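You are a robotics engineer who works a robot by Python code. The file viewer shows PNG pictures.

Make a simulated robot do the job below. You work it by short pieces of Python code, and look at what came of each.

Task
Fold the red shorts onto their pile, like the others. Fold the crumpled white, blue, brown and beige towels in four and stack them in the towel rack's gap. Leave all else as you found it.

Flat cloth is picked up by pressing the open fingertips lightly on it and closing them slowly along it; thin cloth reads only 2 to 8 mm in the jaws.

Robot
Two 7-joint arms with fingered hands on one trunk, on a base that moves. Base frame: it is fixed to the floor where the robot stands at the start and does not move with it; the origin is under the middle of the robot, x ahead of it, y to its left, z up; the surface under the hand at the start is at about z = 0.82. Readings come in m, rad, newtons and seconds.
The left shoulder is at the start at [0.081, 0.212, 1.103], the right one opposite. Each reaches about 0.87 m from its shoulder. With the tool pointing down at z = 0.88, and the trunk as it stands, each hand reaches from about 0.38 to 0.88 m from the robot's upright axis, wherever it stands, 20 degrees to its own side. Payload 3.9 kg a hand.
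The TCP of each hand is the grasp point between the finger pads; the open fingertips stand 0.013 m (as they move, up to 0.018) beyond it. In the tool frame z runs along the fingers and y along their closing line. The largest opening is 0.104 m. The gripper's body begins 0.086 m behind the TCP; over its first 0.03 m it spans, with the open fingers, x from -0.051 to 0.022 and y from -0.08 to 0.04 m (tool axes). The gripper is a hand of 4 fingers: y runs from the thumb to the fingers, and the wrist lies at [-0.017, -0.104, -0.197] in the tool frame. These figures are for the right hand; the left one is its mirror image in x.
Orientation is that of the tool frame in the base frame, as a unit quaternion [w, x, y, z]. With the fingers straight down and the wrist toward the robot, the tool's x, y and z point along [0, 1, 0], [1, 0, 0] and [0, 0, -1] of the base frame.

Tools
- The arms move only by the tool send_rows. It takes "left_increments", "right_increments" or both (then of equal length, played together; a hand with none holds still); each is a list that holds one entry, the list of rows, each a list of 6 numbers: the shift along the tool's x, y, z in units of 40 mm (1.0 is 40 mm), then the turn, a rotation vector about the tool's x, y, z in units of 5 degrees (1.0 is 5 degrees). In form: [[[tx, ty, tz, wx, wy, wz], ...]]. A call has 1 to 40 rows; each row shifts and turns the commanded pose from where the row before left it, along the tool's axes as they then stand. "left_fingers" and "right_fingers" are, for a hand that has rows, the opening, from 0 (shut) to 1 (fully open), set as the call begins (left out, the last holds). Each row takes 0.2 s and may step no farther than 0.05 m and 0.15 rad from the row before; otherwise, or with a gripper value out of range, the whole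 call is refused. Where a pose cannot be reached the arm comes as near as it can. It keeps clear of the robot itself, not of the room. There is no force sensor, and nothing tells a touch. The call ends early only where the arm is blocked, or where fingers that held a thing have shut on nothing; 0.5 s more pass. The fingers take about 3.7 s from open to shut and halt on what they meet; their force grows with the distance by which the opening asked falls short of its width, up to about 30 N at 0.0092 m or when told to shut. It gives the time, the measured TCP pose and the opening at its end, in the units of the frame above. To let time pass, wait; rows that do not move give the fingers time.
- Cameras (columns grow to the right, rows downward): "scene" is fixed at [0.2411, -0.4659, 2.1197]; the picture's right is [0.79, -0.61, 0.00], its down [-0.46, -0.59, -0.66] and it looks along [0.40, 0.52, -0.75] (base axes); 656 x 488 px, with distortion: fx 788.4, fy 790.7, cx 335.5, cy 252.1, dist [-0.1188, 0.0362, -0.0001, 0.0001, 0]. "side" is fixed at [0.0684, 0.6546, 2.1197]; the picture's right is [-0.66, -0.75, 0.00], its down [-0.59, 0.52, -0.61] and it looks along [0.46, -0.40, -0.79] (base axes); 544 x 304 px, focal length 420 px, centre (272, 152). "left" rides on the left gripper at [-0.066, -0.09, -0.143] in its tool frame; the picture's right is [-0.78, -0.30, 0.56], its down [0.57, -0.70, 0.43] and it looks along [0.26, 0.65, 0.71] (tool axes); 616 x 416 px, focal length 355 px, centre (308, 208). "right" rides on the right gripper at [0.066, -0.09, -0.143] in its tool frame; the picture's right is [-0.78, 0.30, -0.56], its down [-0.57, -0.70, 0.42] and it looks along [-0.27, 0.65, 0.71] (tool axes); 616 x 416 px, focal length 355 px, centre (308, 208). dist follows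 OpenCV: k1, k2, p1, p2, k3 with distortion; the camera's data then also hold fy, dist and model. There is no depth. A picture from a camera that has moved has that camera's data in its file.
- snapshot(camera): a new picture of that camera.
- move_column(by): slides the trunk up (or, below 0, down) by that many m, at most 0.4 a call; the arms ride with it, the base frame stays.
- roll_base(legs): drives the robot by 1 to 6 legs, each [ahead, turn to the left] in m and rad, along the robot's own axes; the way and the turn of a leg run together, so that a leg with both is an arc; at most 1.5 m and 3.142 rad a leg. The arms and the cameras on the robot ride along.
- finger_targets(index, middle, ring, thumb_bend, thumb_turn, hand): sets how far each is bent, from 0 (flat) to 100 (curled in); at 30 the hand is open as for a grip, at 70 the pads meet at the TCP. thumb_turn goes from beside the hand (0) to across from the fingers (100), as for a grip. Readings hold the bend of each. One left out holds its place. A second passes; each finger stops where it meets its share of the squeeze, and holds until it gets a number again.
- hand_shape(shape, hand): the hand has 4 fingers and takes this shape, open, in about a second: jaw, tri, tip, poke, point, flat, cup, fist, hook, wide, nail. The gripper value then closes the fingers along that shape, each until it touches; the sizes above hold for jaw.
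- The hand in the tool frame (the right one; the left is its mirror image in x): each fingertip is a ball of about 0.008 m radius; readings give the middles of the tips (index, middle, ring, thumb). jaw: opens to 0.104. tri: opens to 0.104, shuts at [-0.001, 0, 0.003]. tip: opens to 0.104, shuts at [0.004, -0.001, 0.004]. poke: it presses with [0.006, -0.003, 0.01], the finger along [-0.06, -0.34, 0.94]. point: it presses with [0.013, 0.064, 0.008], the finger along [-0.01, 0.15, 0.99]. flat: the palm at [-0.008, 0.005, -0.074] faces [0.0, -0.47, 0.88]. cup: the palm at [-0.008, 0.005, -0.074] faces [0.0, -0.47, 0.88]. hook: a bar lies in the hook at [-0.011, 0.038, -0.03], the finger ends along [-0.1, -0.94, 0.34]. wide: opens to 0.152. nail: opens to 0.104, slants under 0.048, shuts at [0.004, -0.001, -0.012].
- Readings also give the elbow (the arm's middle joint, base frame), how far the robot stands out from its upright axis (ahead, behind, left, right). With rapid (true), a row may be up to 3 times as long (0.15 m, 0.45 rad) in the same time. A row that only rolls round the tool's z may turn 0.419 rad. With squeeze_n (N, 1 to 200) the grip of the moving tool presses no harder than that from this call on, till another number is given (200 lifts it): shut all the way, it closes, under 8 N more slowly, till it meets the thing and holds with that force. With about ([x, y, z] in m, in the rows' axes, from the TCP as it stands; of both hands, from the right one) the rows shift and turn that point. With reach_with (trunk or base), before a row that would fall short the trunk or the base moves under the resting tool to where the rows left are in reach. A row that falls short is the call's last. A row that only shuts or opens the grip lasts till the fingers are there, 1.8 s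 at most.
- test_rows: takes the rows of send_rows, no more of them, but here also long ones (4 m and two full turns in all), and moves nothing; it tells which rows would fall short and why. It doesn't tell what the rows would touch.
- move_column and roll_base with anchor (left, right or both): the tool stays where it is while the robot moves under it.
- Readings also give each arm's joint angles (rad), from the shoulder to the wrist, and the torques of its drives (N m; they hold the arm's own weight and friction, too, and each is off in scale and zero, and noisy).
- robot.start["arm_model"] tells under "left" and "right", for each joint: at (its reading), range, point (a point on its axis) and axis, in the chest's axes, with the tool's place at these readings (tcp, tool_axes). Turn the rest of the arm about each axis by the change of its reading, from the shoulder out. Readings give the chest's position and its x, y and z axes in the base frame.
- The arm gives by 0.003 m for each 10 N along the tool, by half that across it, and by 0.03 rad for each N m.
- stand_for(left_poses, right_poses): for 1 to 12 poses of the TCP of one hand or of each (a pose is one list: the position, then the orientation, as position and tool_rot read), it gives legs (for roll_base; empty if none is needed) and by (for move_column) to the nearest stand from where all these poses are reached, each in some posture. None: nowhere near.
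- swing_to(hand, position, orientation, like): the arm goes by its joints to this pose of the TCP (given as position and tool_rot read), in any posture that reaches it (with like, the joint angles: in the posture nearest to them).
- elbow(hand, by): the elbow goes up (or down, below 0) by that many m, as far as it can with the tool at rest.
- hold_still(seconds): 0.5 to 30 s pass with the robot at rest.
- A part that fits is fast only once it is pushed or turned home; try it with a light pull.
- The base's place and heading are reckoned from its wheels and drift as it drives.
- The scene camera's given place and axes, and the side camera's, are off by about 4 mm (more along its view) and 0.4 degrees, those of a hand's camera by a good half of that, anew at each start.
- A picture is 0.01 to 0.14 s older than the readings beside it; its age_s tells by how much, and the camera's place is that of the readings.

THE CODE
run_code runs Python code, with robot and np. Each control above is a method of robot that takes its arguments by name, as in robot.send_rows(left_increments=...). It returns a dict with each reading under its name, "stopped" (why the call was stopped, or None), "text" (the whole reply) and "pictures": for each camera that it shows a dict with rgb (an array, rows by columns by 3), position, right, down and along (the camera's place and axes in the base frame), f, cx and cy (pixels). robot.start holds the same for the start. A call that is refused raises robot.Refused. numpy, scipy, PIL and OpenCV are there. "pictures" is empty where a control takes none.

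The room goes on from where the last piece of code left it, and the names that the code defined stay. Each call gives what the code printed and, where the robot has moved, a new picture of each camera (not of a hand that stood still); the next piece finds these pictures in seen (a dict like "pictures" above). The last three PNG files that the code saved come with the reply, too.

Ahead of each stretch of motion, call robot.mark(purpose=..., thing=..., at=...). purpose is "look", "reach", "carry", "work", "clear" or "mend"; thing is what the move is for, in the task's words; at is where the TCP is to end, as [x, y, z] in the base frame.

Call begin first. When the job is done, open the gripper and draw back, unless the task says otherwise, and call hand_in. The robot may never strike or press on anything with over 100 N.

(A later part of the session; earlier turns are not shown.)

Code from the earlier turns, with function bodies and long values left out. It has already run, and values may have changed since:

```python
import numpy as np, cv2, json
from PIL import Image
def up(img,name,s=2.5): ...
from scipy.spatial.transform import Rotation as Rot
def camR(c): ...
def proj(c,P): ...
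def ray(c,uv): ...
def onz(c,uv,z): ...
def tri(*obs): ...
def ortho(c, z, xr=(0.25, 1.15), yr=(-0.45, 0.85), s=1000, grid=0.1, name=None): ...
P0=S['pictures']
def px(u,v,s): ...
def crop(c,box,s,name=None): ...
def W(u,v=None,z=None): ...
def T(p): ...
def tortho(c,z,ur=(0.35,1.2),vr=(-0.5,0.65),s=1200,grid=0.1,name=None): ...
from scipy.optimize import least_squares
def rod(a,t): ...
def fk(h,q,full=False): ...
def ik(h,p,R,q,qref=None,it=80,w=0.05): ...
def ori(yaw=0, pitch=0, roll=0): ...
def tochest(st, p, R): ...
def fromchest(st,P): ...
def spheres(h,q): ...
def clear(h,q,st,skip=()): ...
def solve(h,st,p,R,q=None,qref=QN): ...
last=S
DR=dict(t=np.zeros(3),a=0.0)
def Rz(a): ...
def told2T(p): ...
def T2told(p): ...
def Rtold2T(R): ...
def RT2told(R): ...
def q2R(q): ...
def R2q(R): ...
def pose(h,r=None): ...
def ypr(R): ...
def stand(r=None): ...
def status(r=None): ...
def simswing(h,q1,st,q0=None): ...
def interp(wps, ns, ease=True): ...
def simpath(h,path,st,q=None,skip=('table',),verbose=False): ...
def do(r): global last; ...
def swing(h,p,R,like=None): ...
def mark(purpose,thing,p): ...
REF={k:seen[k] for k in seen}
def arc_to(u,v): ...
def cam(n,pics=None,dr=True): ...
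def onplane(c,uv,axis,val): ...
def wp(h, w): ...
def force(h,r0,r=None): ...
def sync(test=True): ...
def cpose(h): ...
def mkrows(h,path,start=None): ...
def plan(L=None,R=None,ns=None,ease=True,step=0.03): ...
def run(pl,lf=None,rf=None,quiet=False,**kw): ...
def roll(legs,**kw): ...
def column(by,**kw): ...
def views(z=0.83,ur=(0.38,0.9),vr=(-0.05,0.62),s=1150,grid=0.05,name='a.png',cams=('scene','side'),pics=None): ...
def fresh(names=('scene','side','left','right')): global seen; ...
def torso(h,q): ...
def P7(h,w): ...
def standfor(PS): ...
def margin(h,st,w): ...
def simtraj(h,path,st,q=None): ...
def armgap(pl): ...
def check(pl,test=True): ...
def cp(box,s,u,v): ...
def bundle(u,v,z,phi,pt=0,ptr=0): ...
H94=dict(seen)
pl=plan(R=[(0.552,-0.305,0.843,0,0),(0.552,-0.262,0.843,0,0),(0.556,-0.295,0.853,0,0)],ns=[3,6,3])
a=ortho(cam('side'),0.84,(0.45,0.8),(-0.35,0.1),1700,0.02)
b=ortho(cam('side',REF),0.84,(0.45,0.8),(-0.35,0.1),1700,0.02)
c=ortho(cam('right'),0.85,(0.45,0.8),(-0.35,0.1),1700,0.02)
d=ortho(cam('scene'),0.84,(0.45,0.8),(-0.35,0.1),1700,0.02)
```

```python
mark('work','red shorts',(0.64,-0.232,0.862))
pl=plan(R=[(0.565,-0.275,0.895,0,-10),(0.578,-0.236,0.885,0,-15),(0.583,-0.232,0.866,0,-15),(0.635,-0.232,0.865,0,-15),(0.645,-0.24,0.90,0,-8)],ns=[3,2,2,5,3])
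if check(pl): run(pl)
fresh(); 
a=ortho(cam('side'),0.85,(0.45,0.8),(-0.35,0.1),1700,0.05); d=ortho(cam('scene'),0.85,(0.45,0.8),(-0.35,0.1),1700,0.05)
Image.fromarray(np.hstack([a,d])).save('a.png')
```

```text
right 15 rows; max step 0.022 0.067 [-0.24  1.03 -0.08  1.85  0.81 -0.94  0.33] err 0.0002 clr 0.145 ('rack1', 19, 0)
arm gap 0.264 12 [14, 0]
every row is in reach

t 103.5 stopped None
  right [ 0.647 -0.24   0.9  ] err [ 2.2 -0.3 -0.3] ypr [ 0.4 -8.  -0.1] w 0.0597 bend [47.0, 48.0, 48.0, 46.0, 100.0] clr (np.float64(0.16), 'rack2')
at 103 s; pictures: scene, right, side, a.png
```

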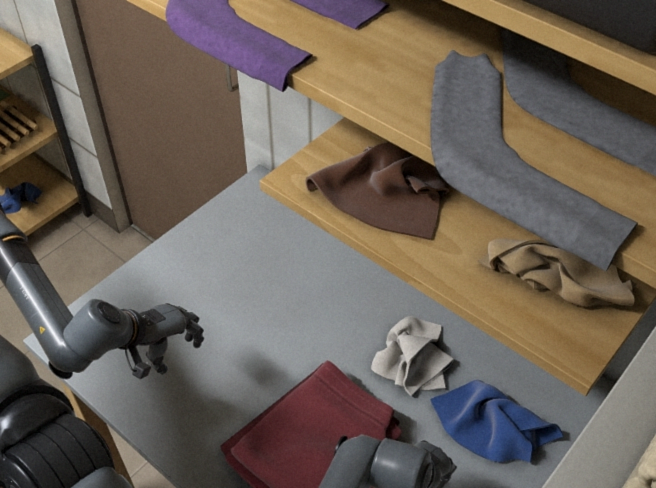

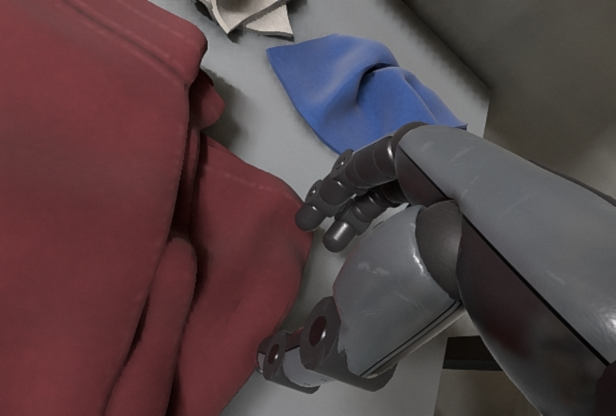

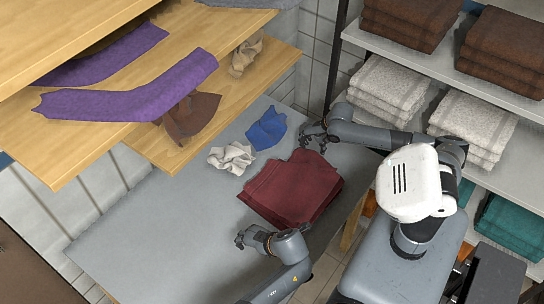

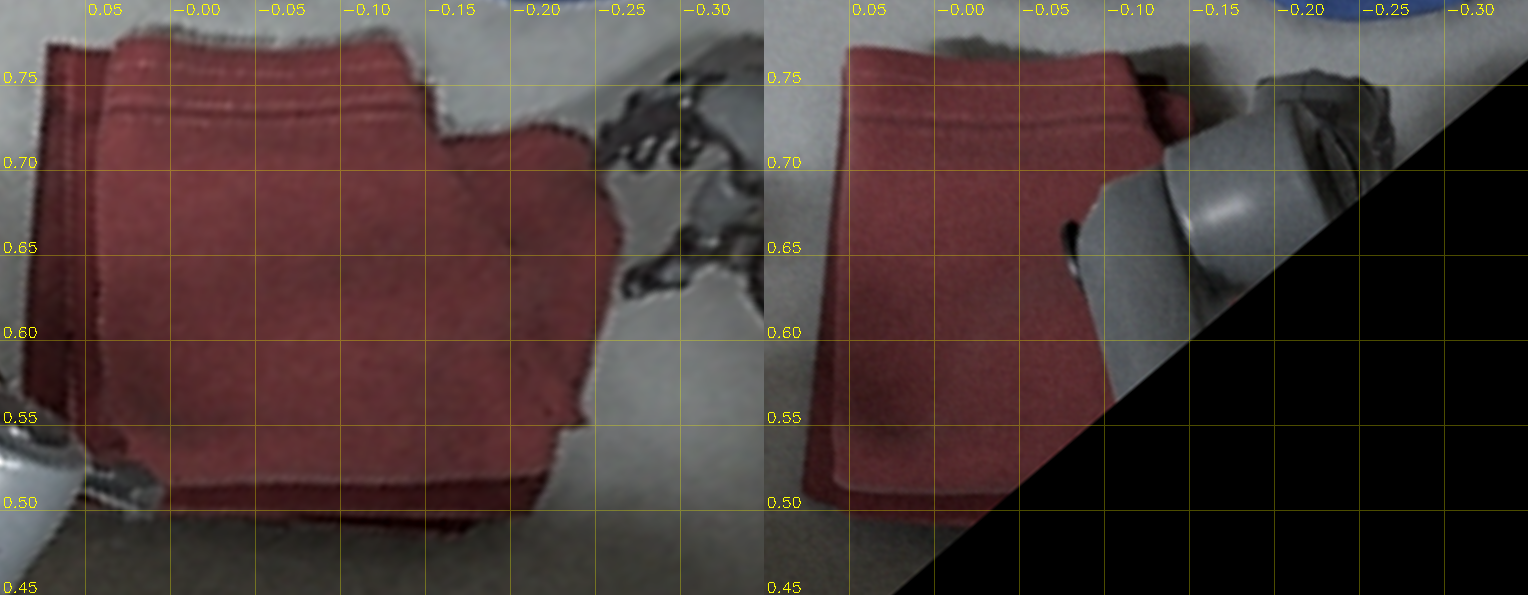

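```python
def around(c,P,half,size=700):
    P=np.array(P,float); uv=proj(c,P[None])[0]; d=(P-c['position'])@c['along']; r=half*c['f']/d
    box=(int(uv[0]-r),int(uv[1]-r),int(uv[0]-r)+int(2*r),int(uv[1]-r)+int(2*r)); s=size/int(2*r)
    im=np.array(Image.fromarray(c['rgb']).crop(box).resize((size,size),Image.BICUBIC)); 
    c2=dict(c); c2['rgb']=im; c2['f']=c['f']*s; c2['fy']=c.get('fy',c['f'])*s; c2['cx']=(c['cx']-box[0]+.5)*s-.5; c2['cy']=(c['cy']-box[1]+.5)*s-.5
    return c2
def sheet(cs,P,half,size=700,name='a.png',gain=1.0):
    global Z
    Z=[around(c,P,half,size) for c in cs]; ims=[np.clip(z['rgb']*float(gain),0,255).astype(np.uint8) for z in Z]
    if len(ims)==3: ims.append(ims[0]*0)
    im=np.hstack(ims) if len(ims)<=2 else np.vstack([np.hstack(ims[i:i+2]) for i in range(0,len(ims),2)])
    Image.fromarray(im).save(name); global ZS; ZS=size
def zt(*pts):
    # triangulate from pixel positions on the last sheet
    obs=[]
    for x,y in pts:
        k=int(y//ZS)*2+int(x//ZS); obs.append((Z[k],(x%ZS,y%ZS)))
    return tri(*obs)
def zo(x,y,z):
    k=int(y//ZS)*2+int(x//ZS); return onz(Z[k],(x%ZS,y%ZS),z).round(4)
sheet([cam('scene'),cam('side'),cam('left',P0,False),cam('right',P0,False)],(0.91,-0.06,0.84),0.115)
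```

```text
at 103 s; pictures: a.png
```

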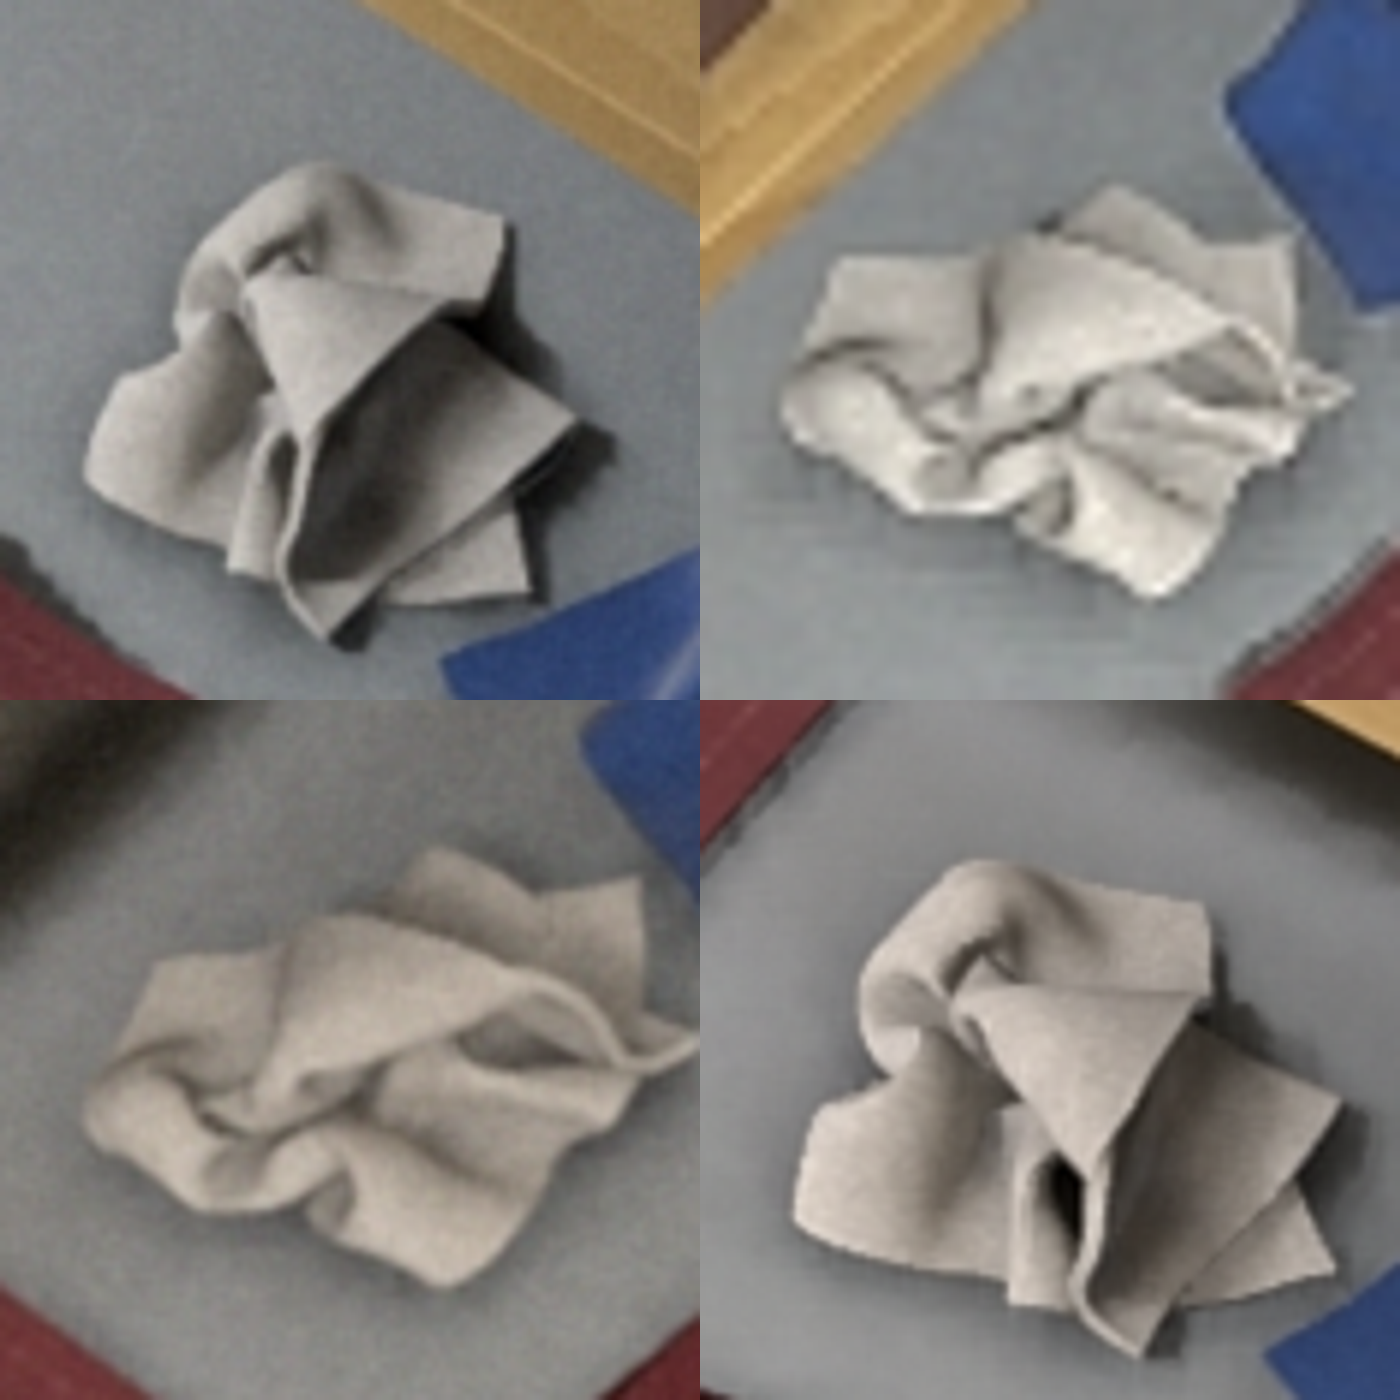

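```python
print('A',zt((333,642),(1353,388),(1140,1357)))
print('B',zt((530,597),(1298,232),(640,878),(1335,1272)))
print('C',zt((578,417),(1118,185),(440,848),(1341,1100)))
print('D',zt((503,217),(838,257),(157,963),(1205,902)))
print('E',zt((85,470),(1150,598),(445,1288),(797,1220)))
print('peak',zt((310,430),(1225,320),(515,968),(1098,1170)))
sheet([cam('scene'),cam('side'),cam('left',P0,False),cam('right',P0,False)],(0.88,-0.26,0.84),0.14,name='a.png',gain=1.5)
sheet([cam('scene'),cam('side'),cam('left',P0,False),cam('right',P0,False)],(0.96,0.06,1.17),0.16,name='b.png',gain=1.5)
sheet([cam('left',H94),cam('right')],(0.91,-0.06,0.84),0.115,name='c.png')
```

```text
A (array([ 0.829, -0.118,  0.825]), array([0.004, 0.004, 0.005]))
B (array([ 0.884, -0.157,  0.829]), array([0.007, 0.003, 0.005, 0.006]))
C (array([ 0.942, -0.133,  0.839]), array([0.006, 0.003, 0.004, 0.006]))
D (array([ 1.007, -0.062,  0.822]), array([0.008, 0.003, 0.006, 0.007]))
E (array([ 0.834, -0.016,  0.82 ]), array([0.006, 0.003, 0.004, 0.006]))
peak (array([ 0.855, -0.085,  0.883]), array([0.005, 0.004, 0.006, 0.007]))
at 103 s; pictures: a.png, b.png, c.png
```

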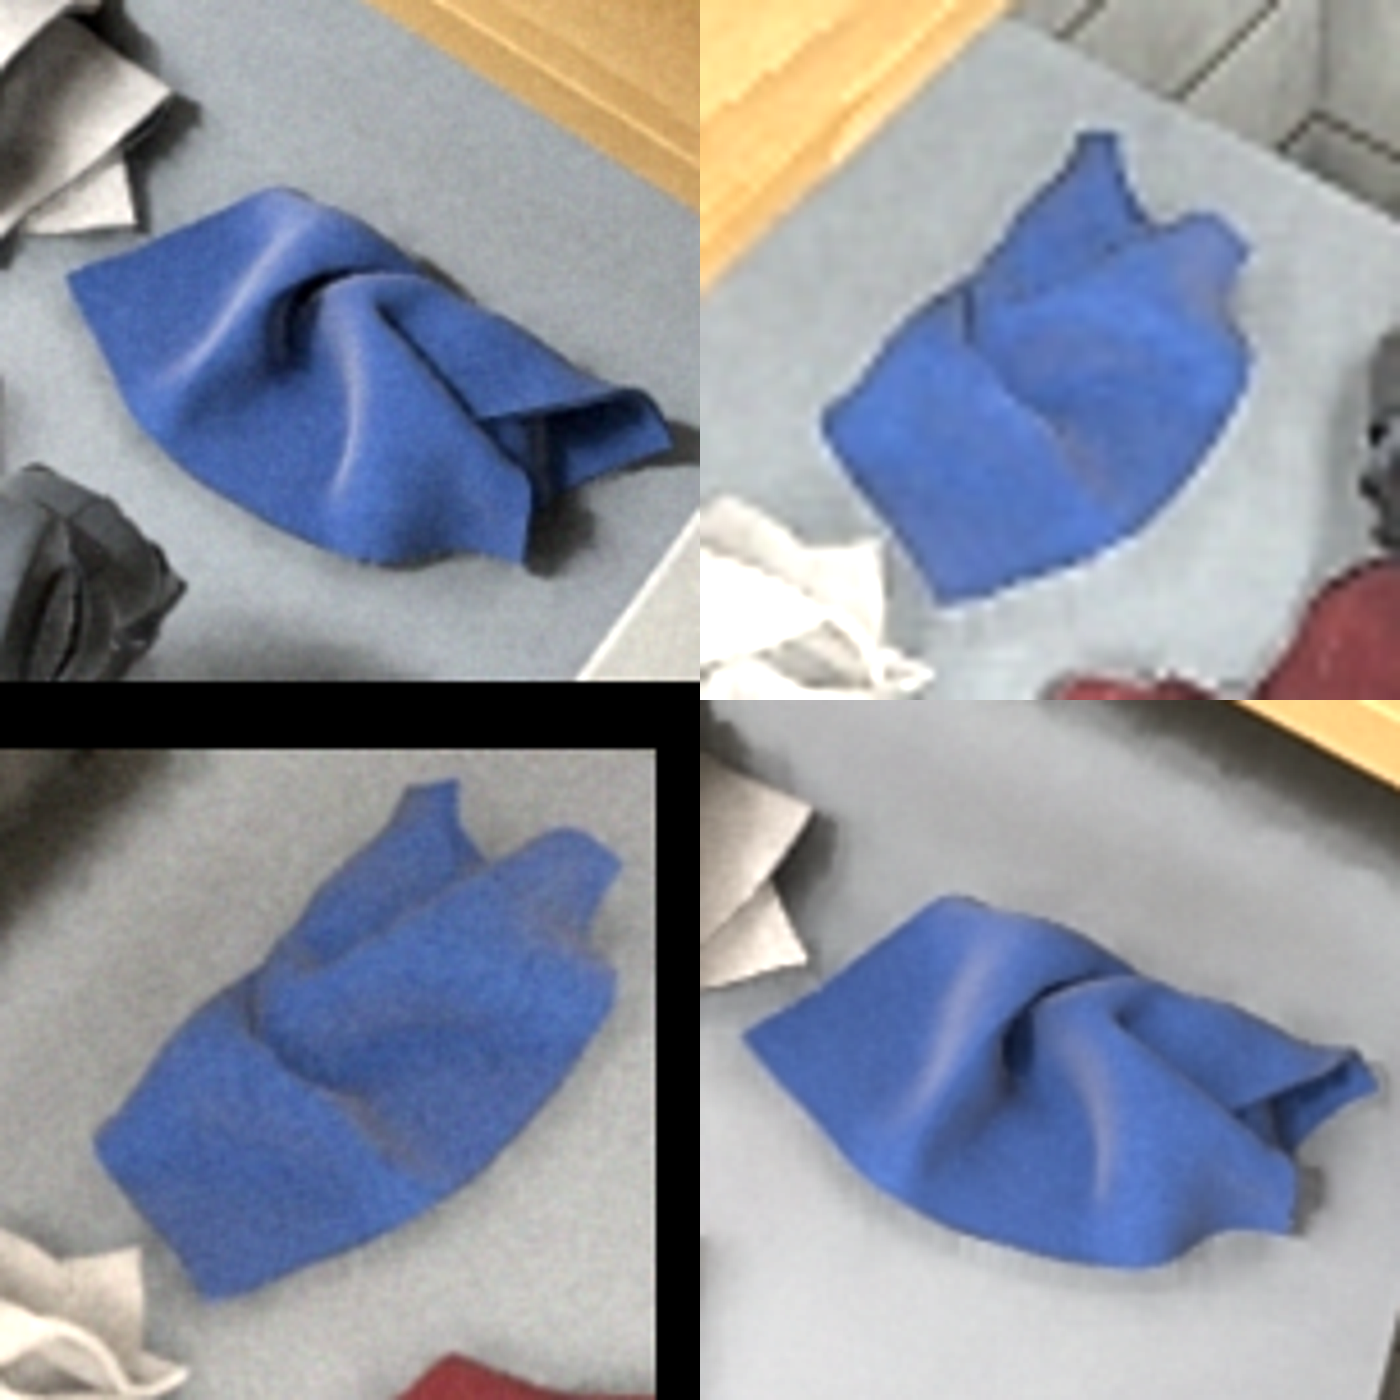

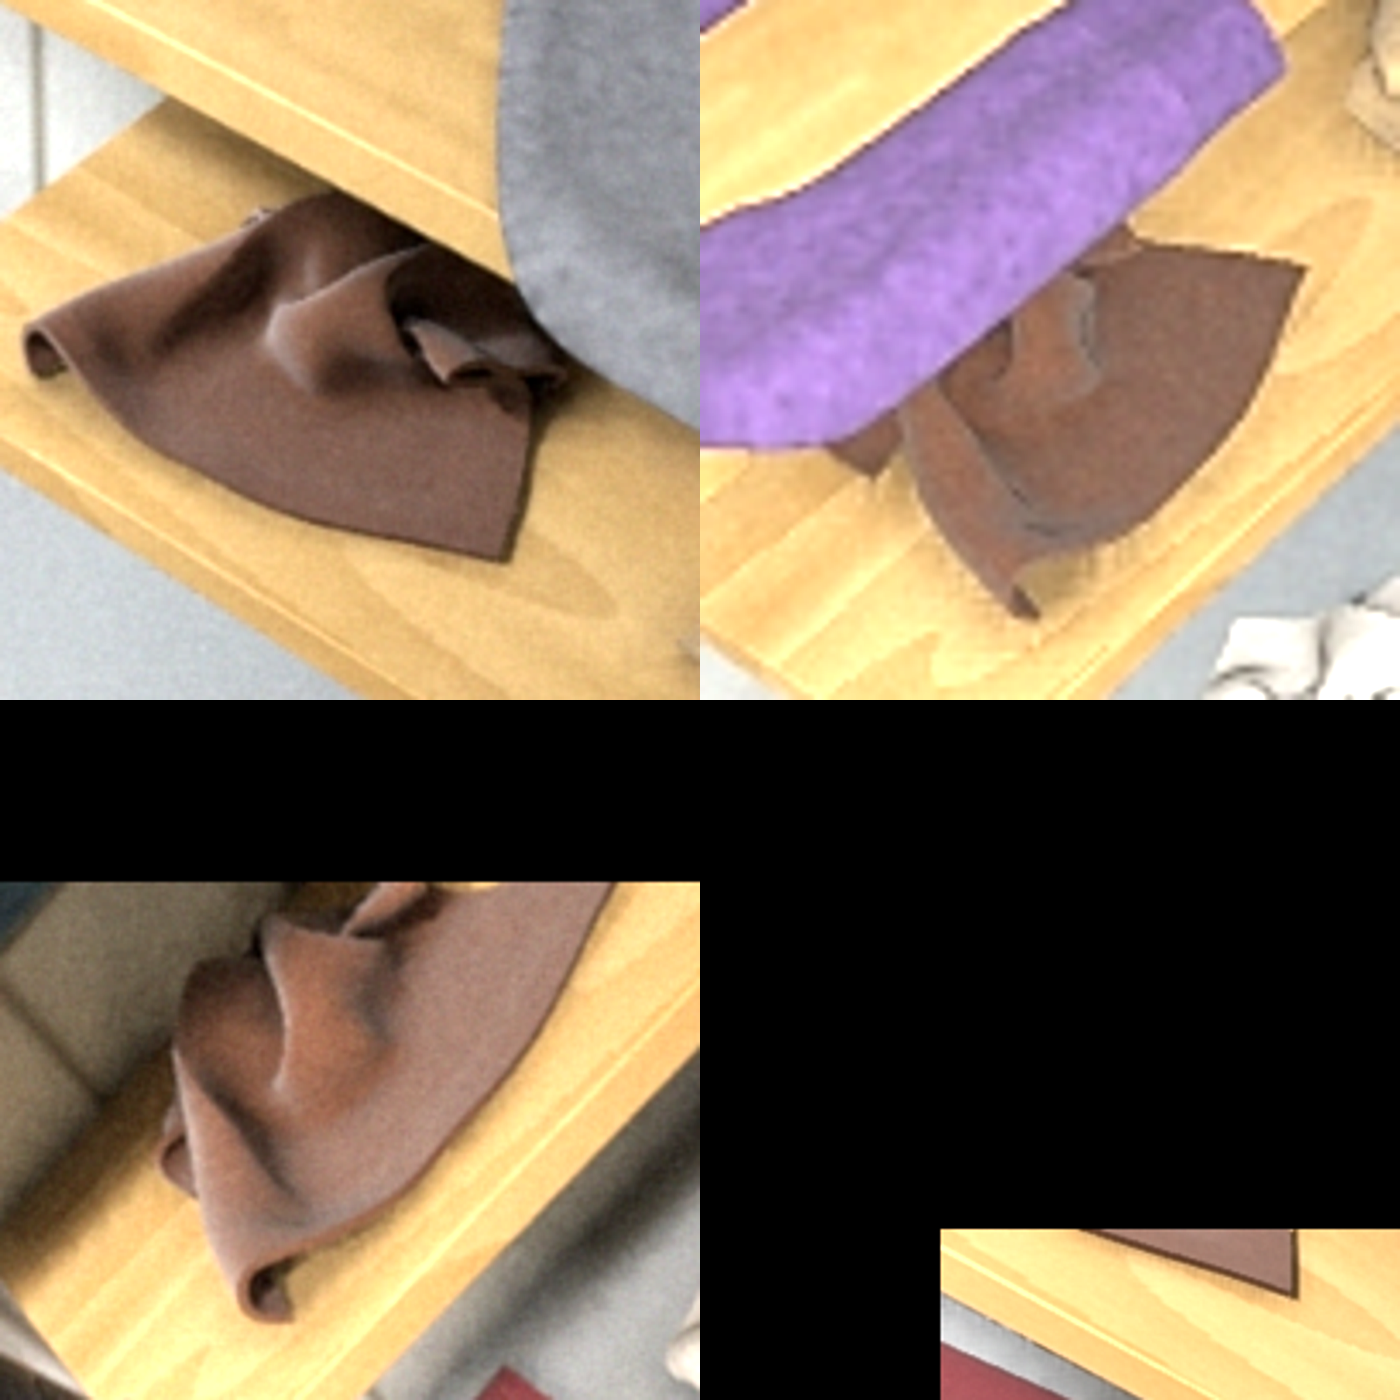

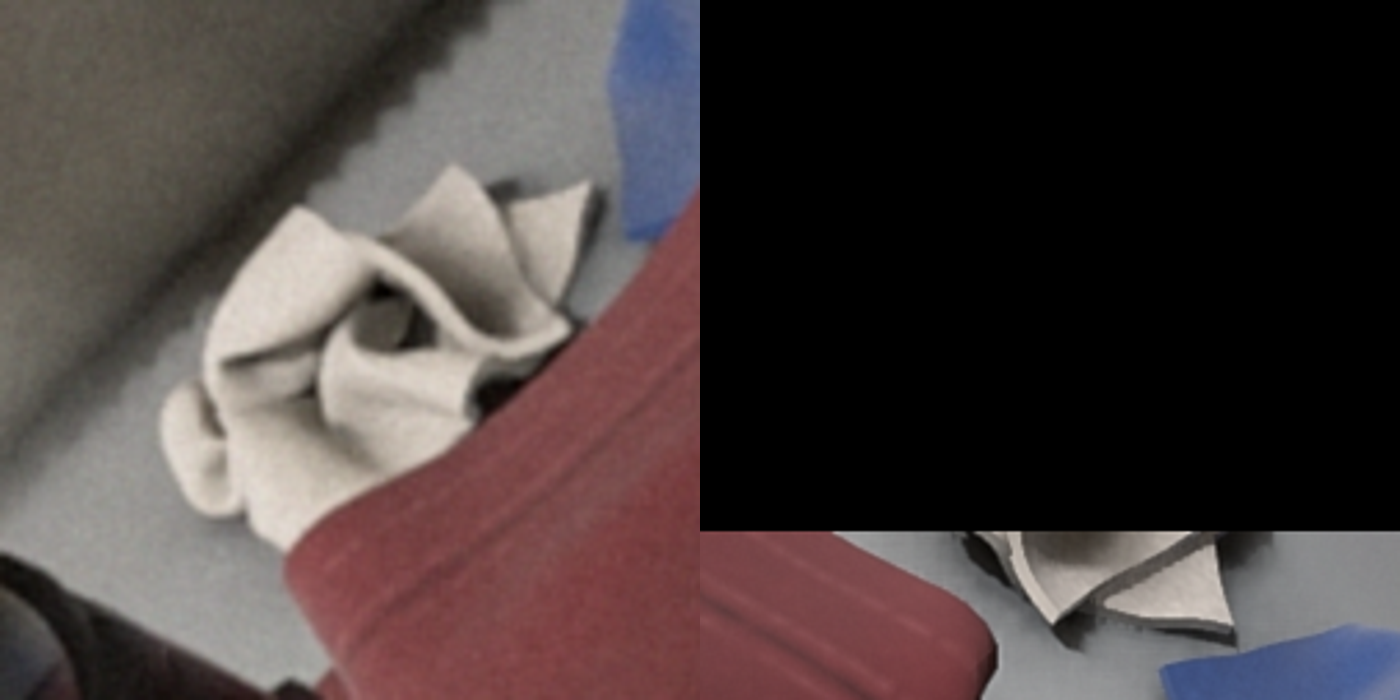

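```python
sheet([cam('scene'),cam('side'),cam('left',P0,False),cam('right',P0,False)],(0.91,-0.06,0.84),0.115,name='a.png')
def zpix(c_raw,k,x,y):
    z=Z[k]; return ((x%ZS-z['cx'])/z['f']*c_raw['f']+c_raw['cx'],(y%ZS-z['cy'])/z['fy']*c_raw.get('fy',c_raw['f'])+c_raw['cy'])
C0=[cam('scene',P0),cam('side',P0),cam('left',P0,False),cam('right',P0,False)]
OBS=[]
for pts in [[(333,642),(1353,388),(1140,1357)],[(530,597),(1298,232),(640,878),(1335,1272)],[(578,417),(1118,185),(440,848),(1341,1100)],[(503,217),(838,257),(157,963),(1205,902)]]:
    o={}
    for x,y in pts:
        k=int(y//700)*2+int(x//700); o[k]=zpix(C0[k],k,x,y)
    OBS.append(o)
OBS+=[{0:px(625,433,2.4),1:px(517,517,3)},{0:px(1410,933,2.4),1:px(906,153,3)},{0:px(750,132,2.4),1:px(597,141,3)},{0:px(595,762,2.4),1:px(613,718,3),2:(404,285)},{0:px(731,910,2.4),1:px(741,618,3),2:(492,227)},{0:px(524,478,2.4),1:px(291,816,3)},{2:(377,141),3:px(167,177,2.4)},{0:px(1040,573,2.4),1:px(667,286,3),3:px(318,60,2.4)},{0:px(1035,960,2.4),1:cp((230,130),9,243,195),2:cp((400,0),5,622,563),3:px(305,490,2.4)},{0:px(622,396,2.4),1:px(190,752,3)}]
def adj(c,x):
    c=dict(c); Rf=Rot.from_rotvec(x[:3]).as_matrix(); c['position']=c['position']+x[3:]
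    for k in ('right','down','along'): c[k]=Rf@c[k]
    return c
X0=np.array([tri(*[(C0[k],uv) for k,uv in o.items()])[0] for o in OBS])
def resid(x):
    cs=[adj(C0[k],x[6*k:6*k+6]) for k in range(4)]; X=x[24:].reshape(-1,3); r=[]
    for o,P in zip(OBS,X):
        for k,uv in o.items(): r+=list((proj(cs[k],P[None])[0]-uv)/0.6)
    for k in range(4): r+=list(x[6*k:6*k+3]/(0.005 if k<2 else 0.004))+list(x[6*k+3:6*k+6]/0.004)
    r+=[(X[7,2]-0.8255)/0.0015,(X[8,2]-0.8255)/0.0015,(X[10,2]-0.8255)/0.0015,(X[13,2]-0.822)/0.002]
    return np.array(r)
sol=least_squares(resid,np.r_[np.zeros(24),X0.ravel()],loss='soft_l1'); print((sol.x[:24].reshape(4,6)*1000).round(1)); XB=sol.x[24:].reshape(-1,3); print(XB.round(4)); print(np.abs(resid(sol.x)).max())
FIX={'scene':(Rot.from_rotvec(sol.x[:3]).as_matrix(),sol.x[3:6]),'side':(Rot.from_rotvec(sol.x[6:9]).as_matrix(),sol.x[9:12])}
crop(seen['right'],(180,0,480,160),5,'b.png')
r=cam('right'); l=cam('left',H94)
```

```text
[[-2.9 -3.6  3.2 -1.3 -1.   0.8]
 [-1.   1.9 -2.6 -0.4 -0.7  1.2]
 [ 1.5  2.7 -4.6 -0.1 -1.5 -2.9]
 [ 0.1  0.8  2.8  2.   5.  -1.1]]
[[ 0.826 -0.118  0.831]
 [ 0.881 -0.156  0.832]
 [ 0.937 -0.133  0.844]
 [ 1.002 -0.062  0.826]
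 [ 0.825  0.249  1.161]
 [ 0.825 -0.403  1.157]
 [ 0.801  0.096  1.505]
 [ 0.758  0.251  0.825]
 [ 0.724  0.065  0.825]
 [ 0.954  0.539  0.832]
 [ 1.077  0.063  0.826]
 [ 0.911 -0.065  1.161]
 [ 0.845 -0.149  0.827]
 [ 1.107  0.557  0.822]]
2.1286481845989633
at 103 s; pictures: a.png, b.png
```

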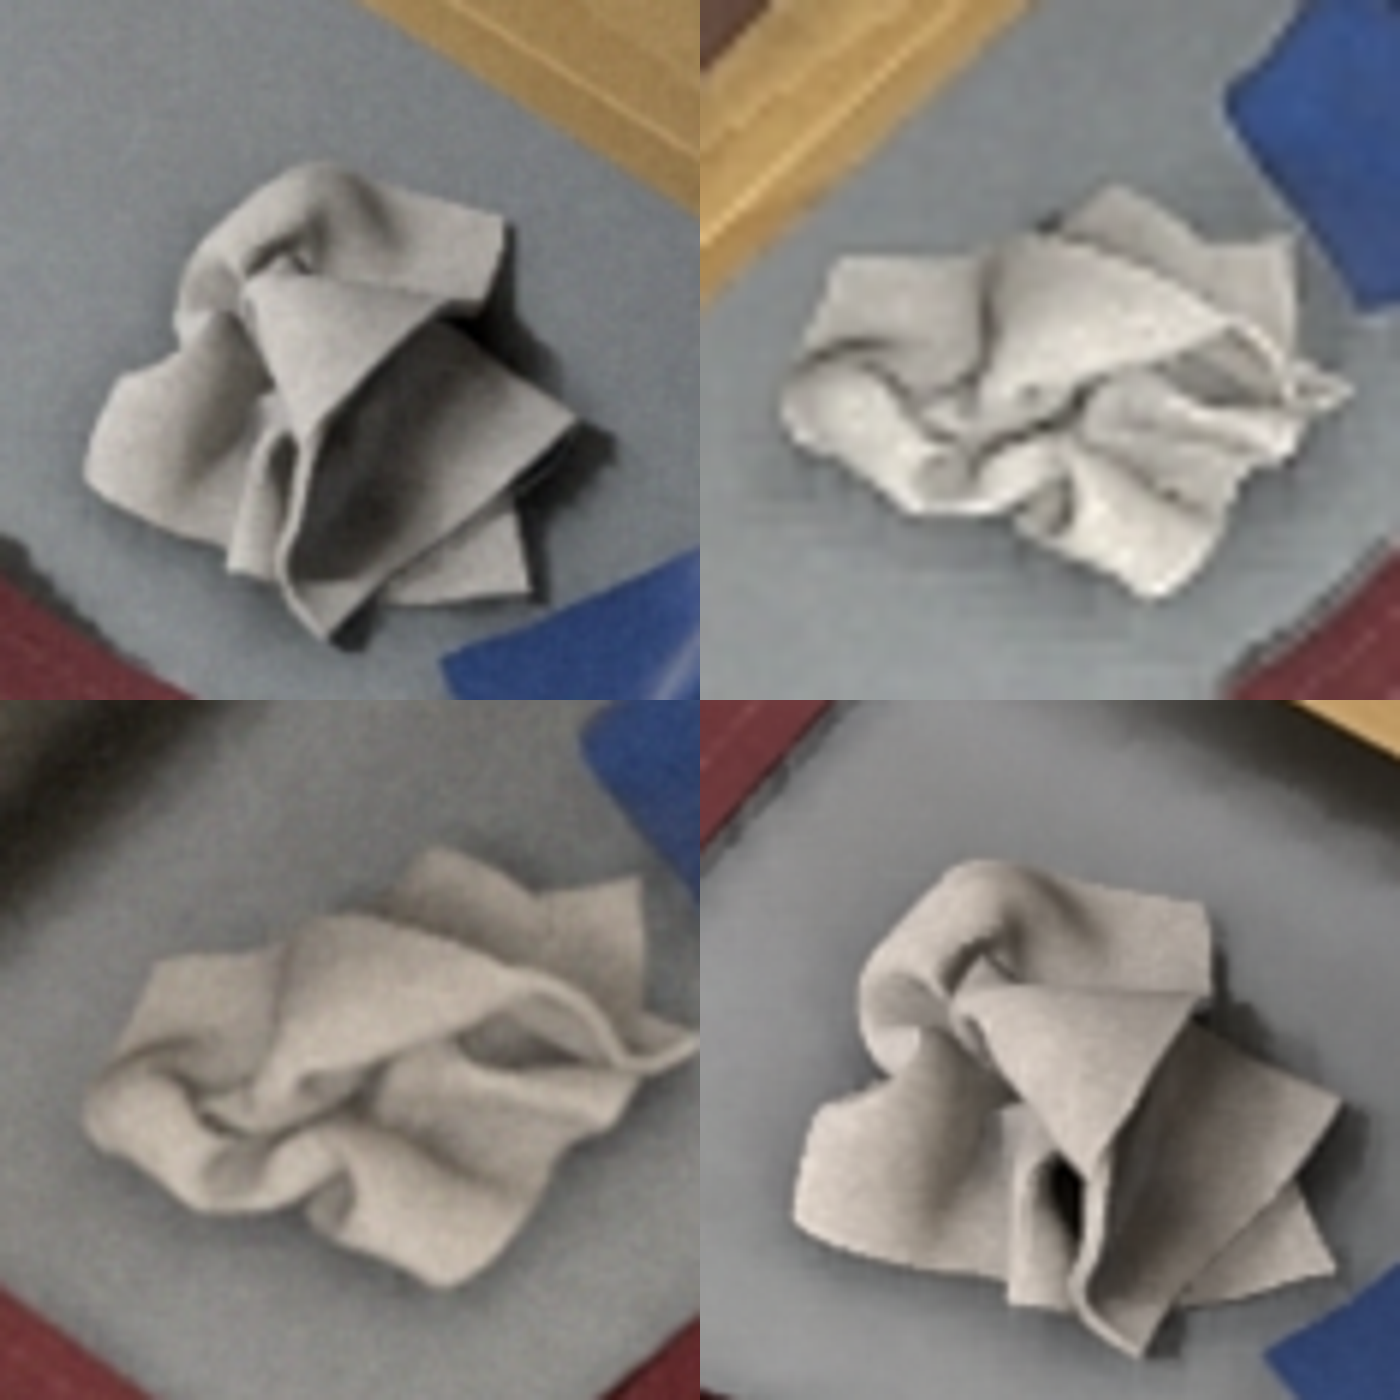

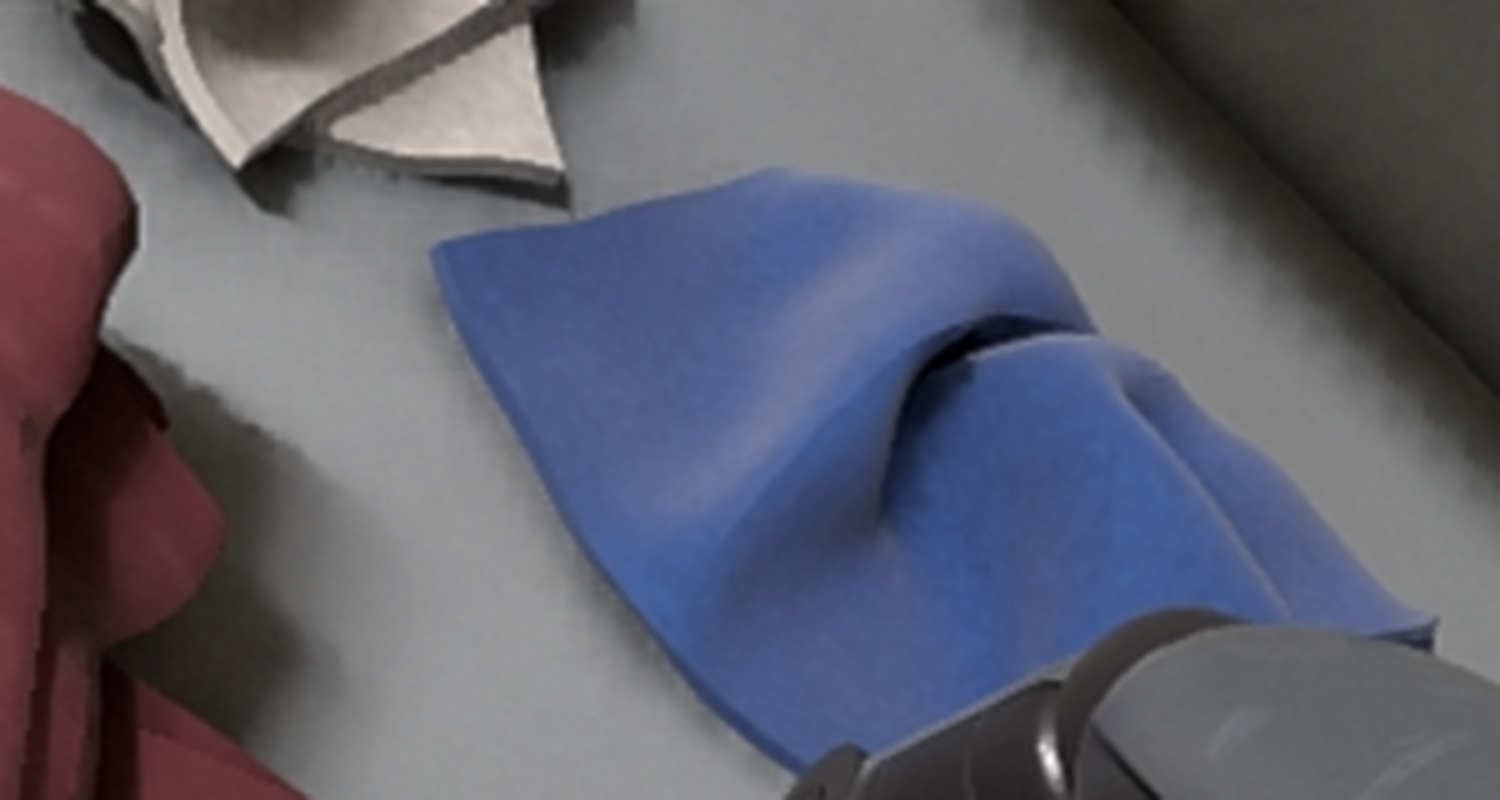

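```python
for P,uv in [(XB[0],(240,168)),(XB[1],(563,172)),(XB[12],(432,248))]:
    print(P-onz(r,cp((180,0),5,*uv),P[2]))
mark('reach','white towel',(0.84,-0.03,0.84))
pl=plan(R=[(0.72,-0.16,0.925,-5,0),(0.805,-0.055,0.915,-15,5)],ns=[4,5])
if check(pl): run(pl,rf=0.42)
fresh(('right',)); R104=cam('right'); sheet([cam('right')],(0.87,-0.04,0.84),0.10,size=1100)
```

```text
[ 0.004 -0.001  0.   ]
[0.003 0.    0.   ]
[ 0.002 -0.002  0.   ]
right 9 rows; max step 0.033 0.048 [ 0.28  0.57 -0.44  1.58  0.07 -1.1   0.91] err 0.0 clr 0.083 ('low', 17, 8)
arm gap 0.148 8 [21, 11]
every row is in reach

t 105.9 stopped None
  right [ 0.806 -0.054  0.914] err [ 0.7  0.9 -0.6] ypr [-14.7   4.9   0.1] w 0.0437 bend [54.0, 53.0, 53.0, 53.0, 100.0] clr (np.float64(0.082), 'low')
at 106 s; pictures: scene, right, side, a.png
```

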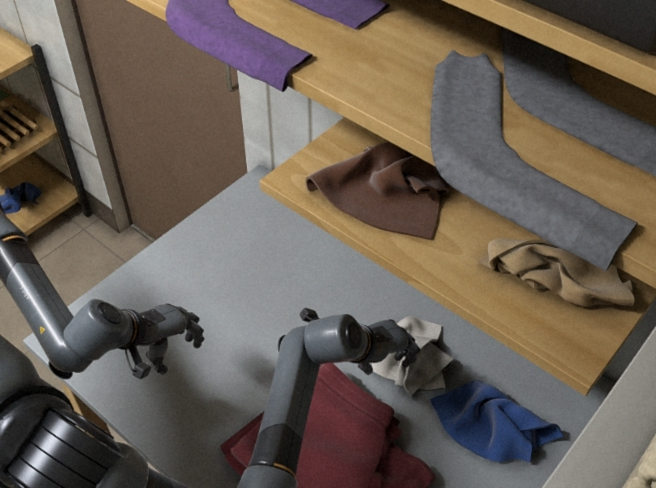

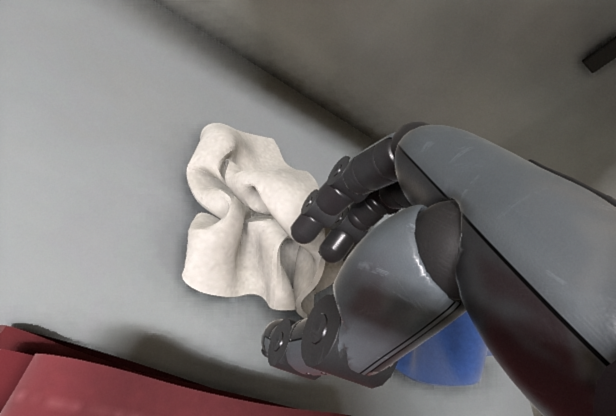

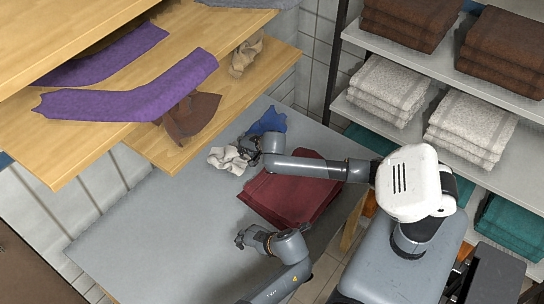

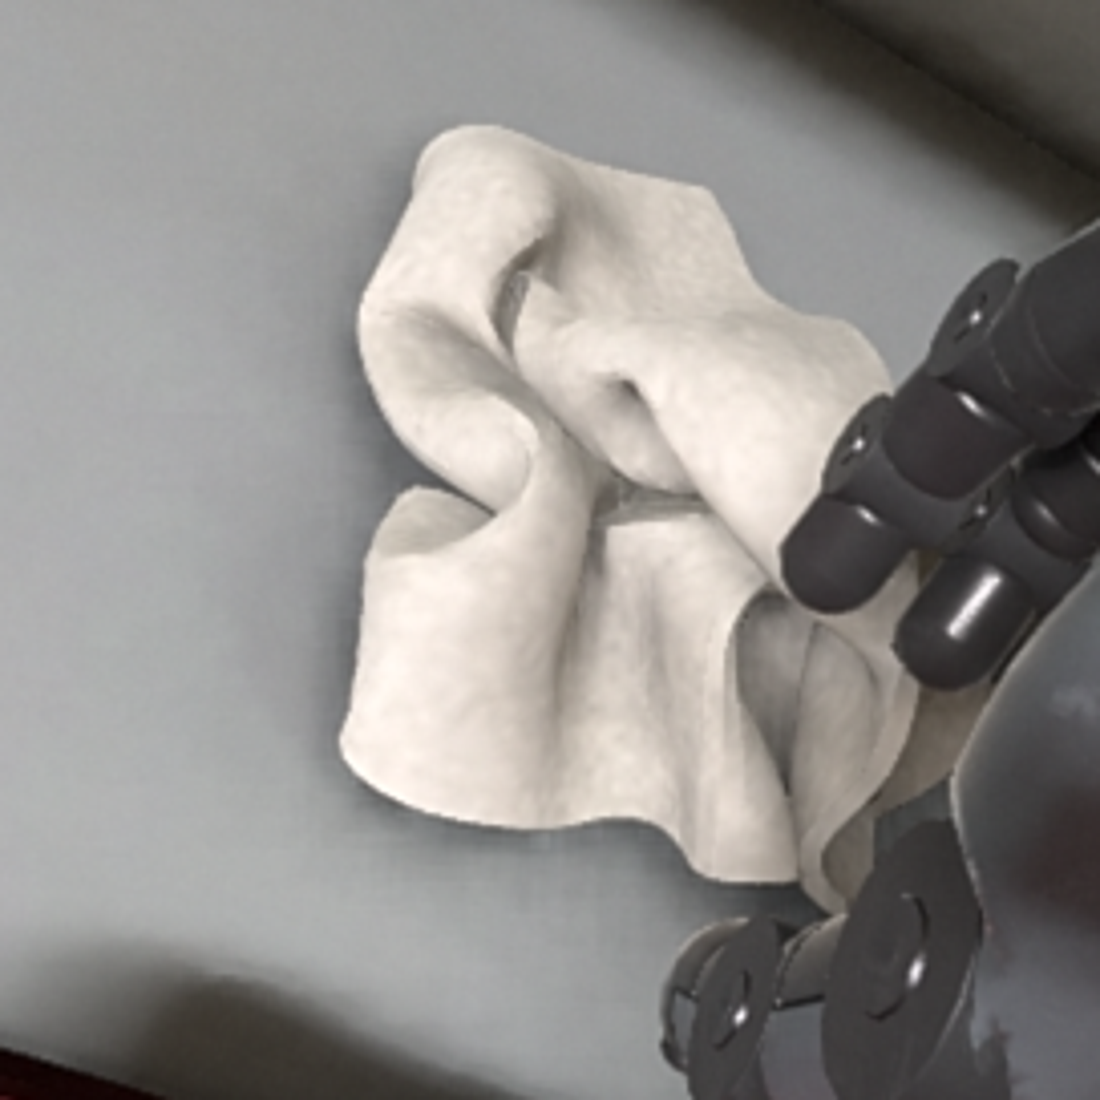

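```python
DR['t']=DR['t']+np.array([0.003,-0.001,0])
mark('reach','white towel',(0.841,-0.118,0.833))
pl=plan(R=[(0.832,-0.113,0.90,0,0),(0.841,-0.119,0.862,4,0)],ns=[3,3])
if check(pl): run(pl,rf=0.33)
fresh(('right',)); 
def overlay(c,pts,col=(0,255,0)):
    c=dict(c); im=c['rgb'].copy()
    for uv in proj(c,np.array(pts,float)): cv2.circle(im,(int(round(uv[0])),int(round(uv[1]))),max(3,im.shape[0]//120),col,2)
    c['rgb']=im; return c
def tips(h,p=None,R=None):
    if p is None: p,R=pose(h)
    return p+np.array(last[h+'_fingertips'])@R.T
z=around(cam('right'),(0.85,-0.11,0.84),0.07,1000); t=tips('right'); print(t); t[:,2]=0.828
Image.fromarray(overlay(overlay(z,t),[XB[0]],(255,0,0))['rgb']).save('a.png')
```

```text
right 6 rows; max step 0.027 0.115 [ 0.43  0.68 -0.48  1.23  0.61 -0.79  0.34] err 0.0001 clr 0.047 ('low', 15, 2)
arm gap 0.171 0 [21, 10]
every row is in reach

t 107.6 stopped None
  right [ 0.842 -0.119  0.861] err [ 0.7  0.4 -0.7] ypr [4.  0.  0.3] w 0.0328 bend [57.0, 57.0, 57.0, 57.0, 100.0] clr (np.float64(0.059), 'low')
[[ 0.866 -0.108  0.858]
 [ 0.867 -0.128  0.857]
 [ 0.869 -0.149  0.861]
 [ 0.815 -0.12   0.859]]
at 108 s; pictures: scene, right, side, a.png
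```

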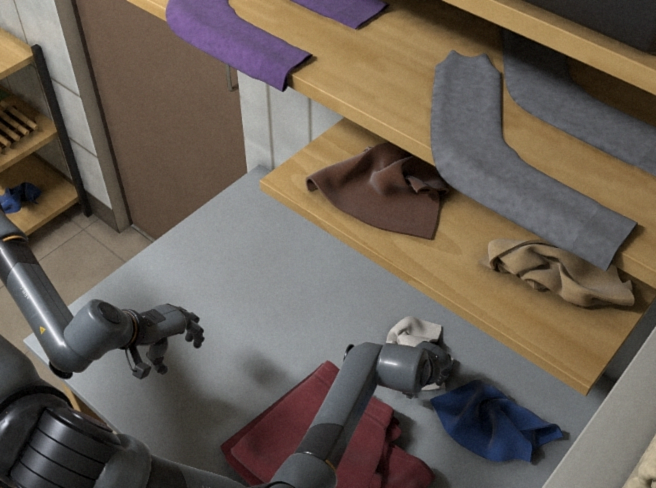

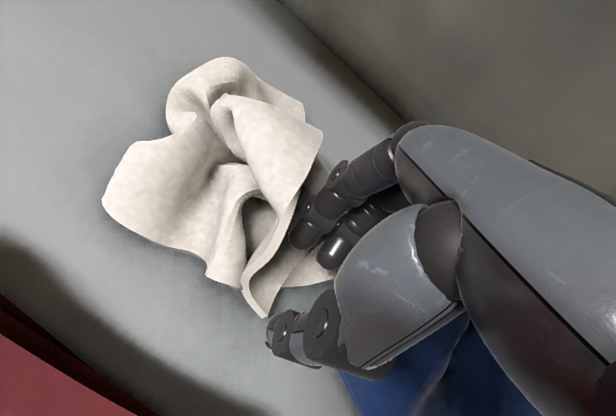

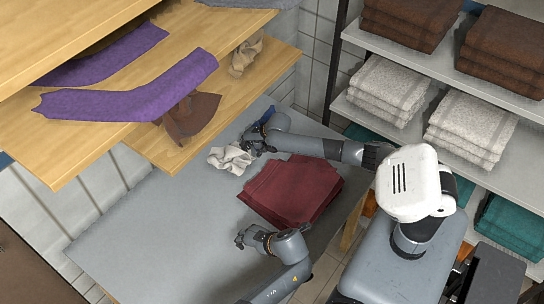

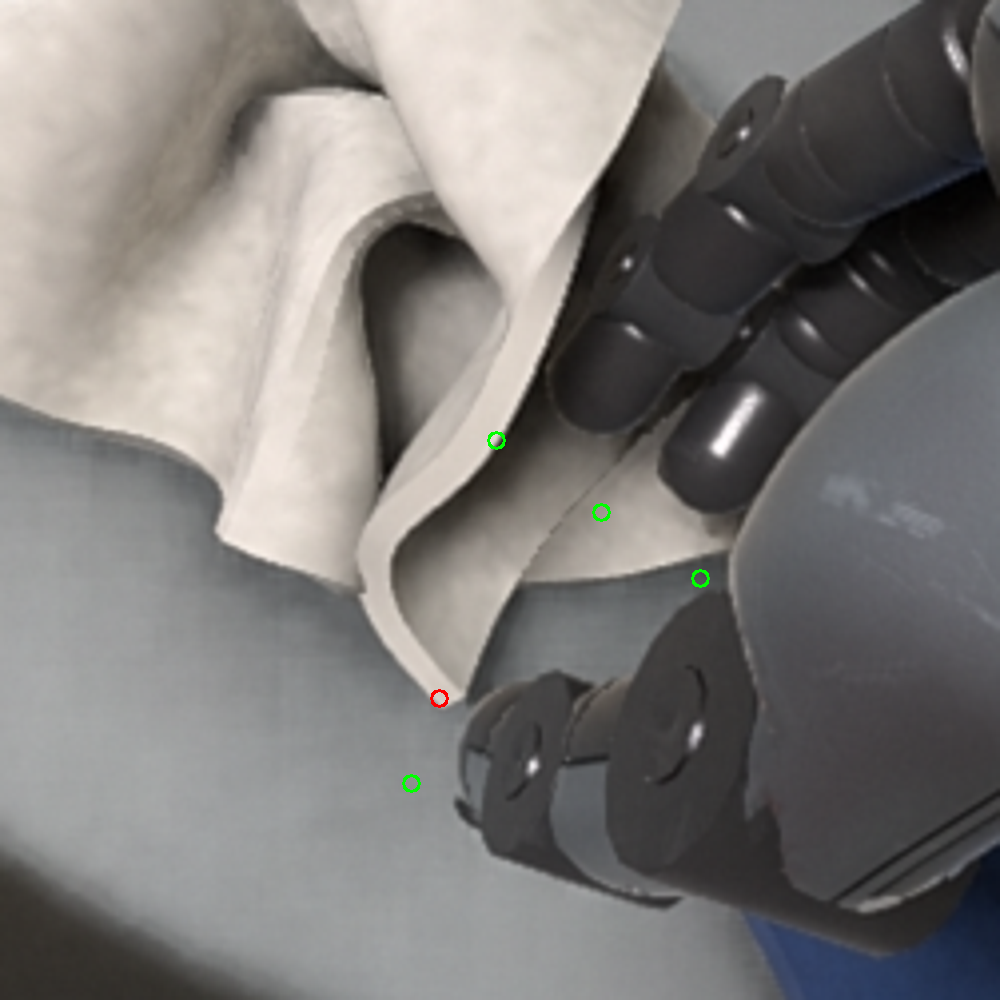

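```python
run(plan(R=[(0.841,-0.117,0.833,4,0)],ns=[3]))
run(plan(R=[(0.843,-0.117,0.833,4,0),(0.856,-0.116,0.833,4,0),(0.856,-0.116,0.833,4,0)],ns=[1,5,2],ease=False),rf=0)
mark('carry','white towel',(0.66,0.22,1.15))
run(plan(R=[(0.85,-0.105,0.87,4,3),(0.835,-0.06,0.925,4,10)],ns=[2,3]))
print(last['right_fingertips'])
```

```text
t 108.7 stopped None
  right [ 0.843 -0.117  0.838] err [1.9 0.1 4.9] ypr [4.  0.6 0.2] w 0.0331 bend [58.0, 58.0, 57.0, 57.0, 100.0] clr (np.float64(0.077), 'low')
t 110.8 stopped None
  right [ 0.859 -0.115  0.839] err [3.1 1.5 5.6] ypr [4.  0.7 0.2] w 0.0 bend [69.0, 73.0, 72.0, 70.0, 100.0] clr (np.float64(0.069), 'low')
t 112.3 stopped None
  right [ 0.836 -0.059  0.924] err [ 1.3  0.6 -0.7] ypr [ 4.   9.8 -0.1] w 0.0 bend [68.0, 73.0, 72.0, 70.0, 100.0] clr (np.float64(0.065), 'low')
[[0.007, 0.0083, 0.0046], [-0.0109, -0.0009, 0.001], [-0.0291, 0.0002, 0.0015], [-0.0013, -0.0052, 0.0036]]
at 112 s; pictures: scene, right, side
```

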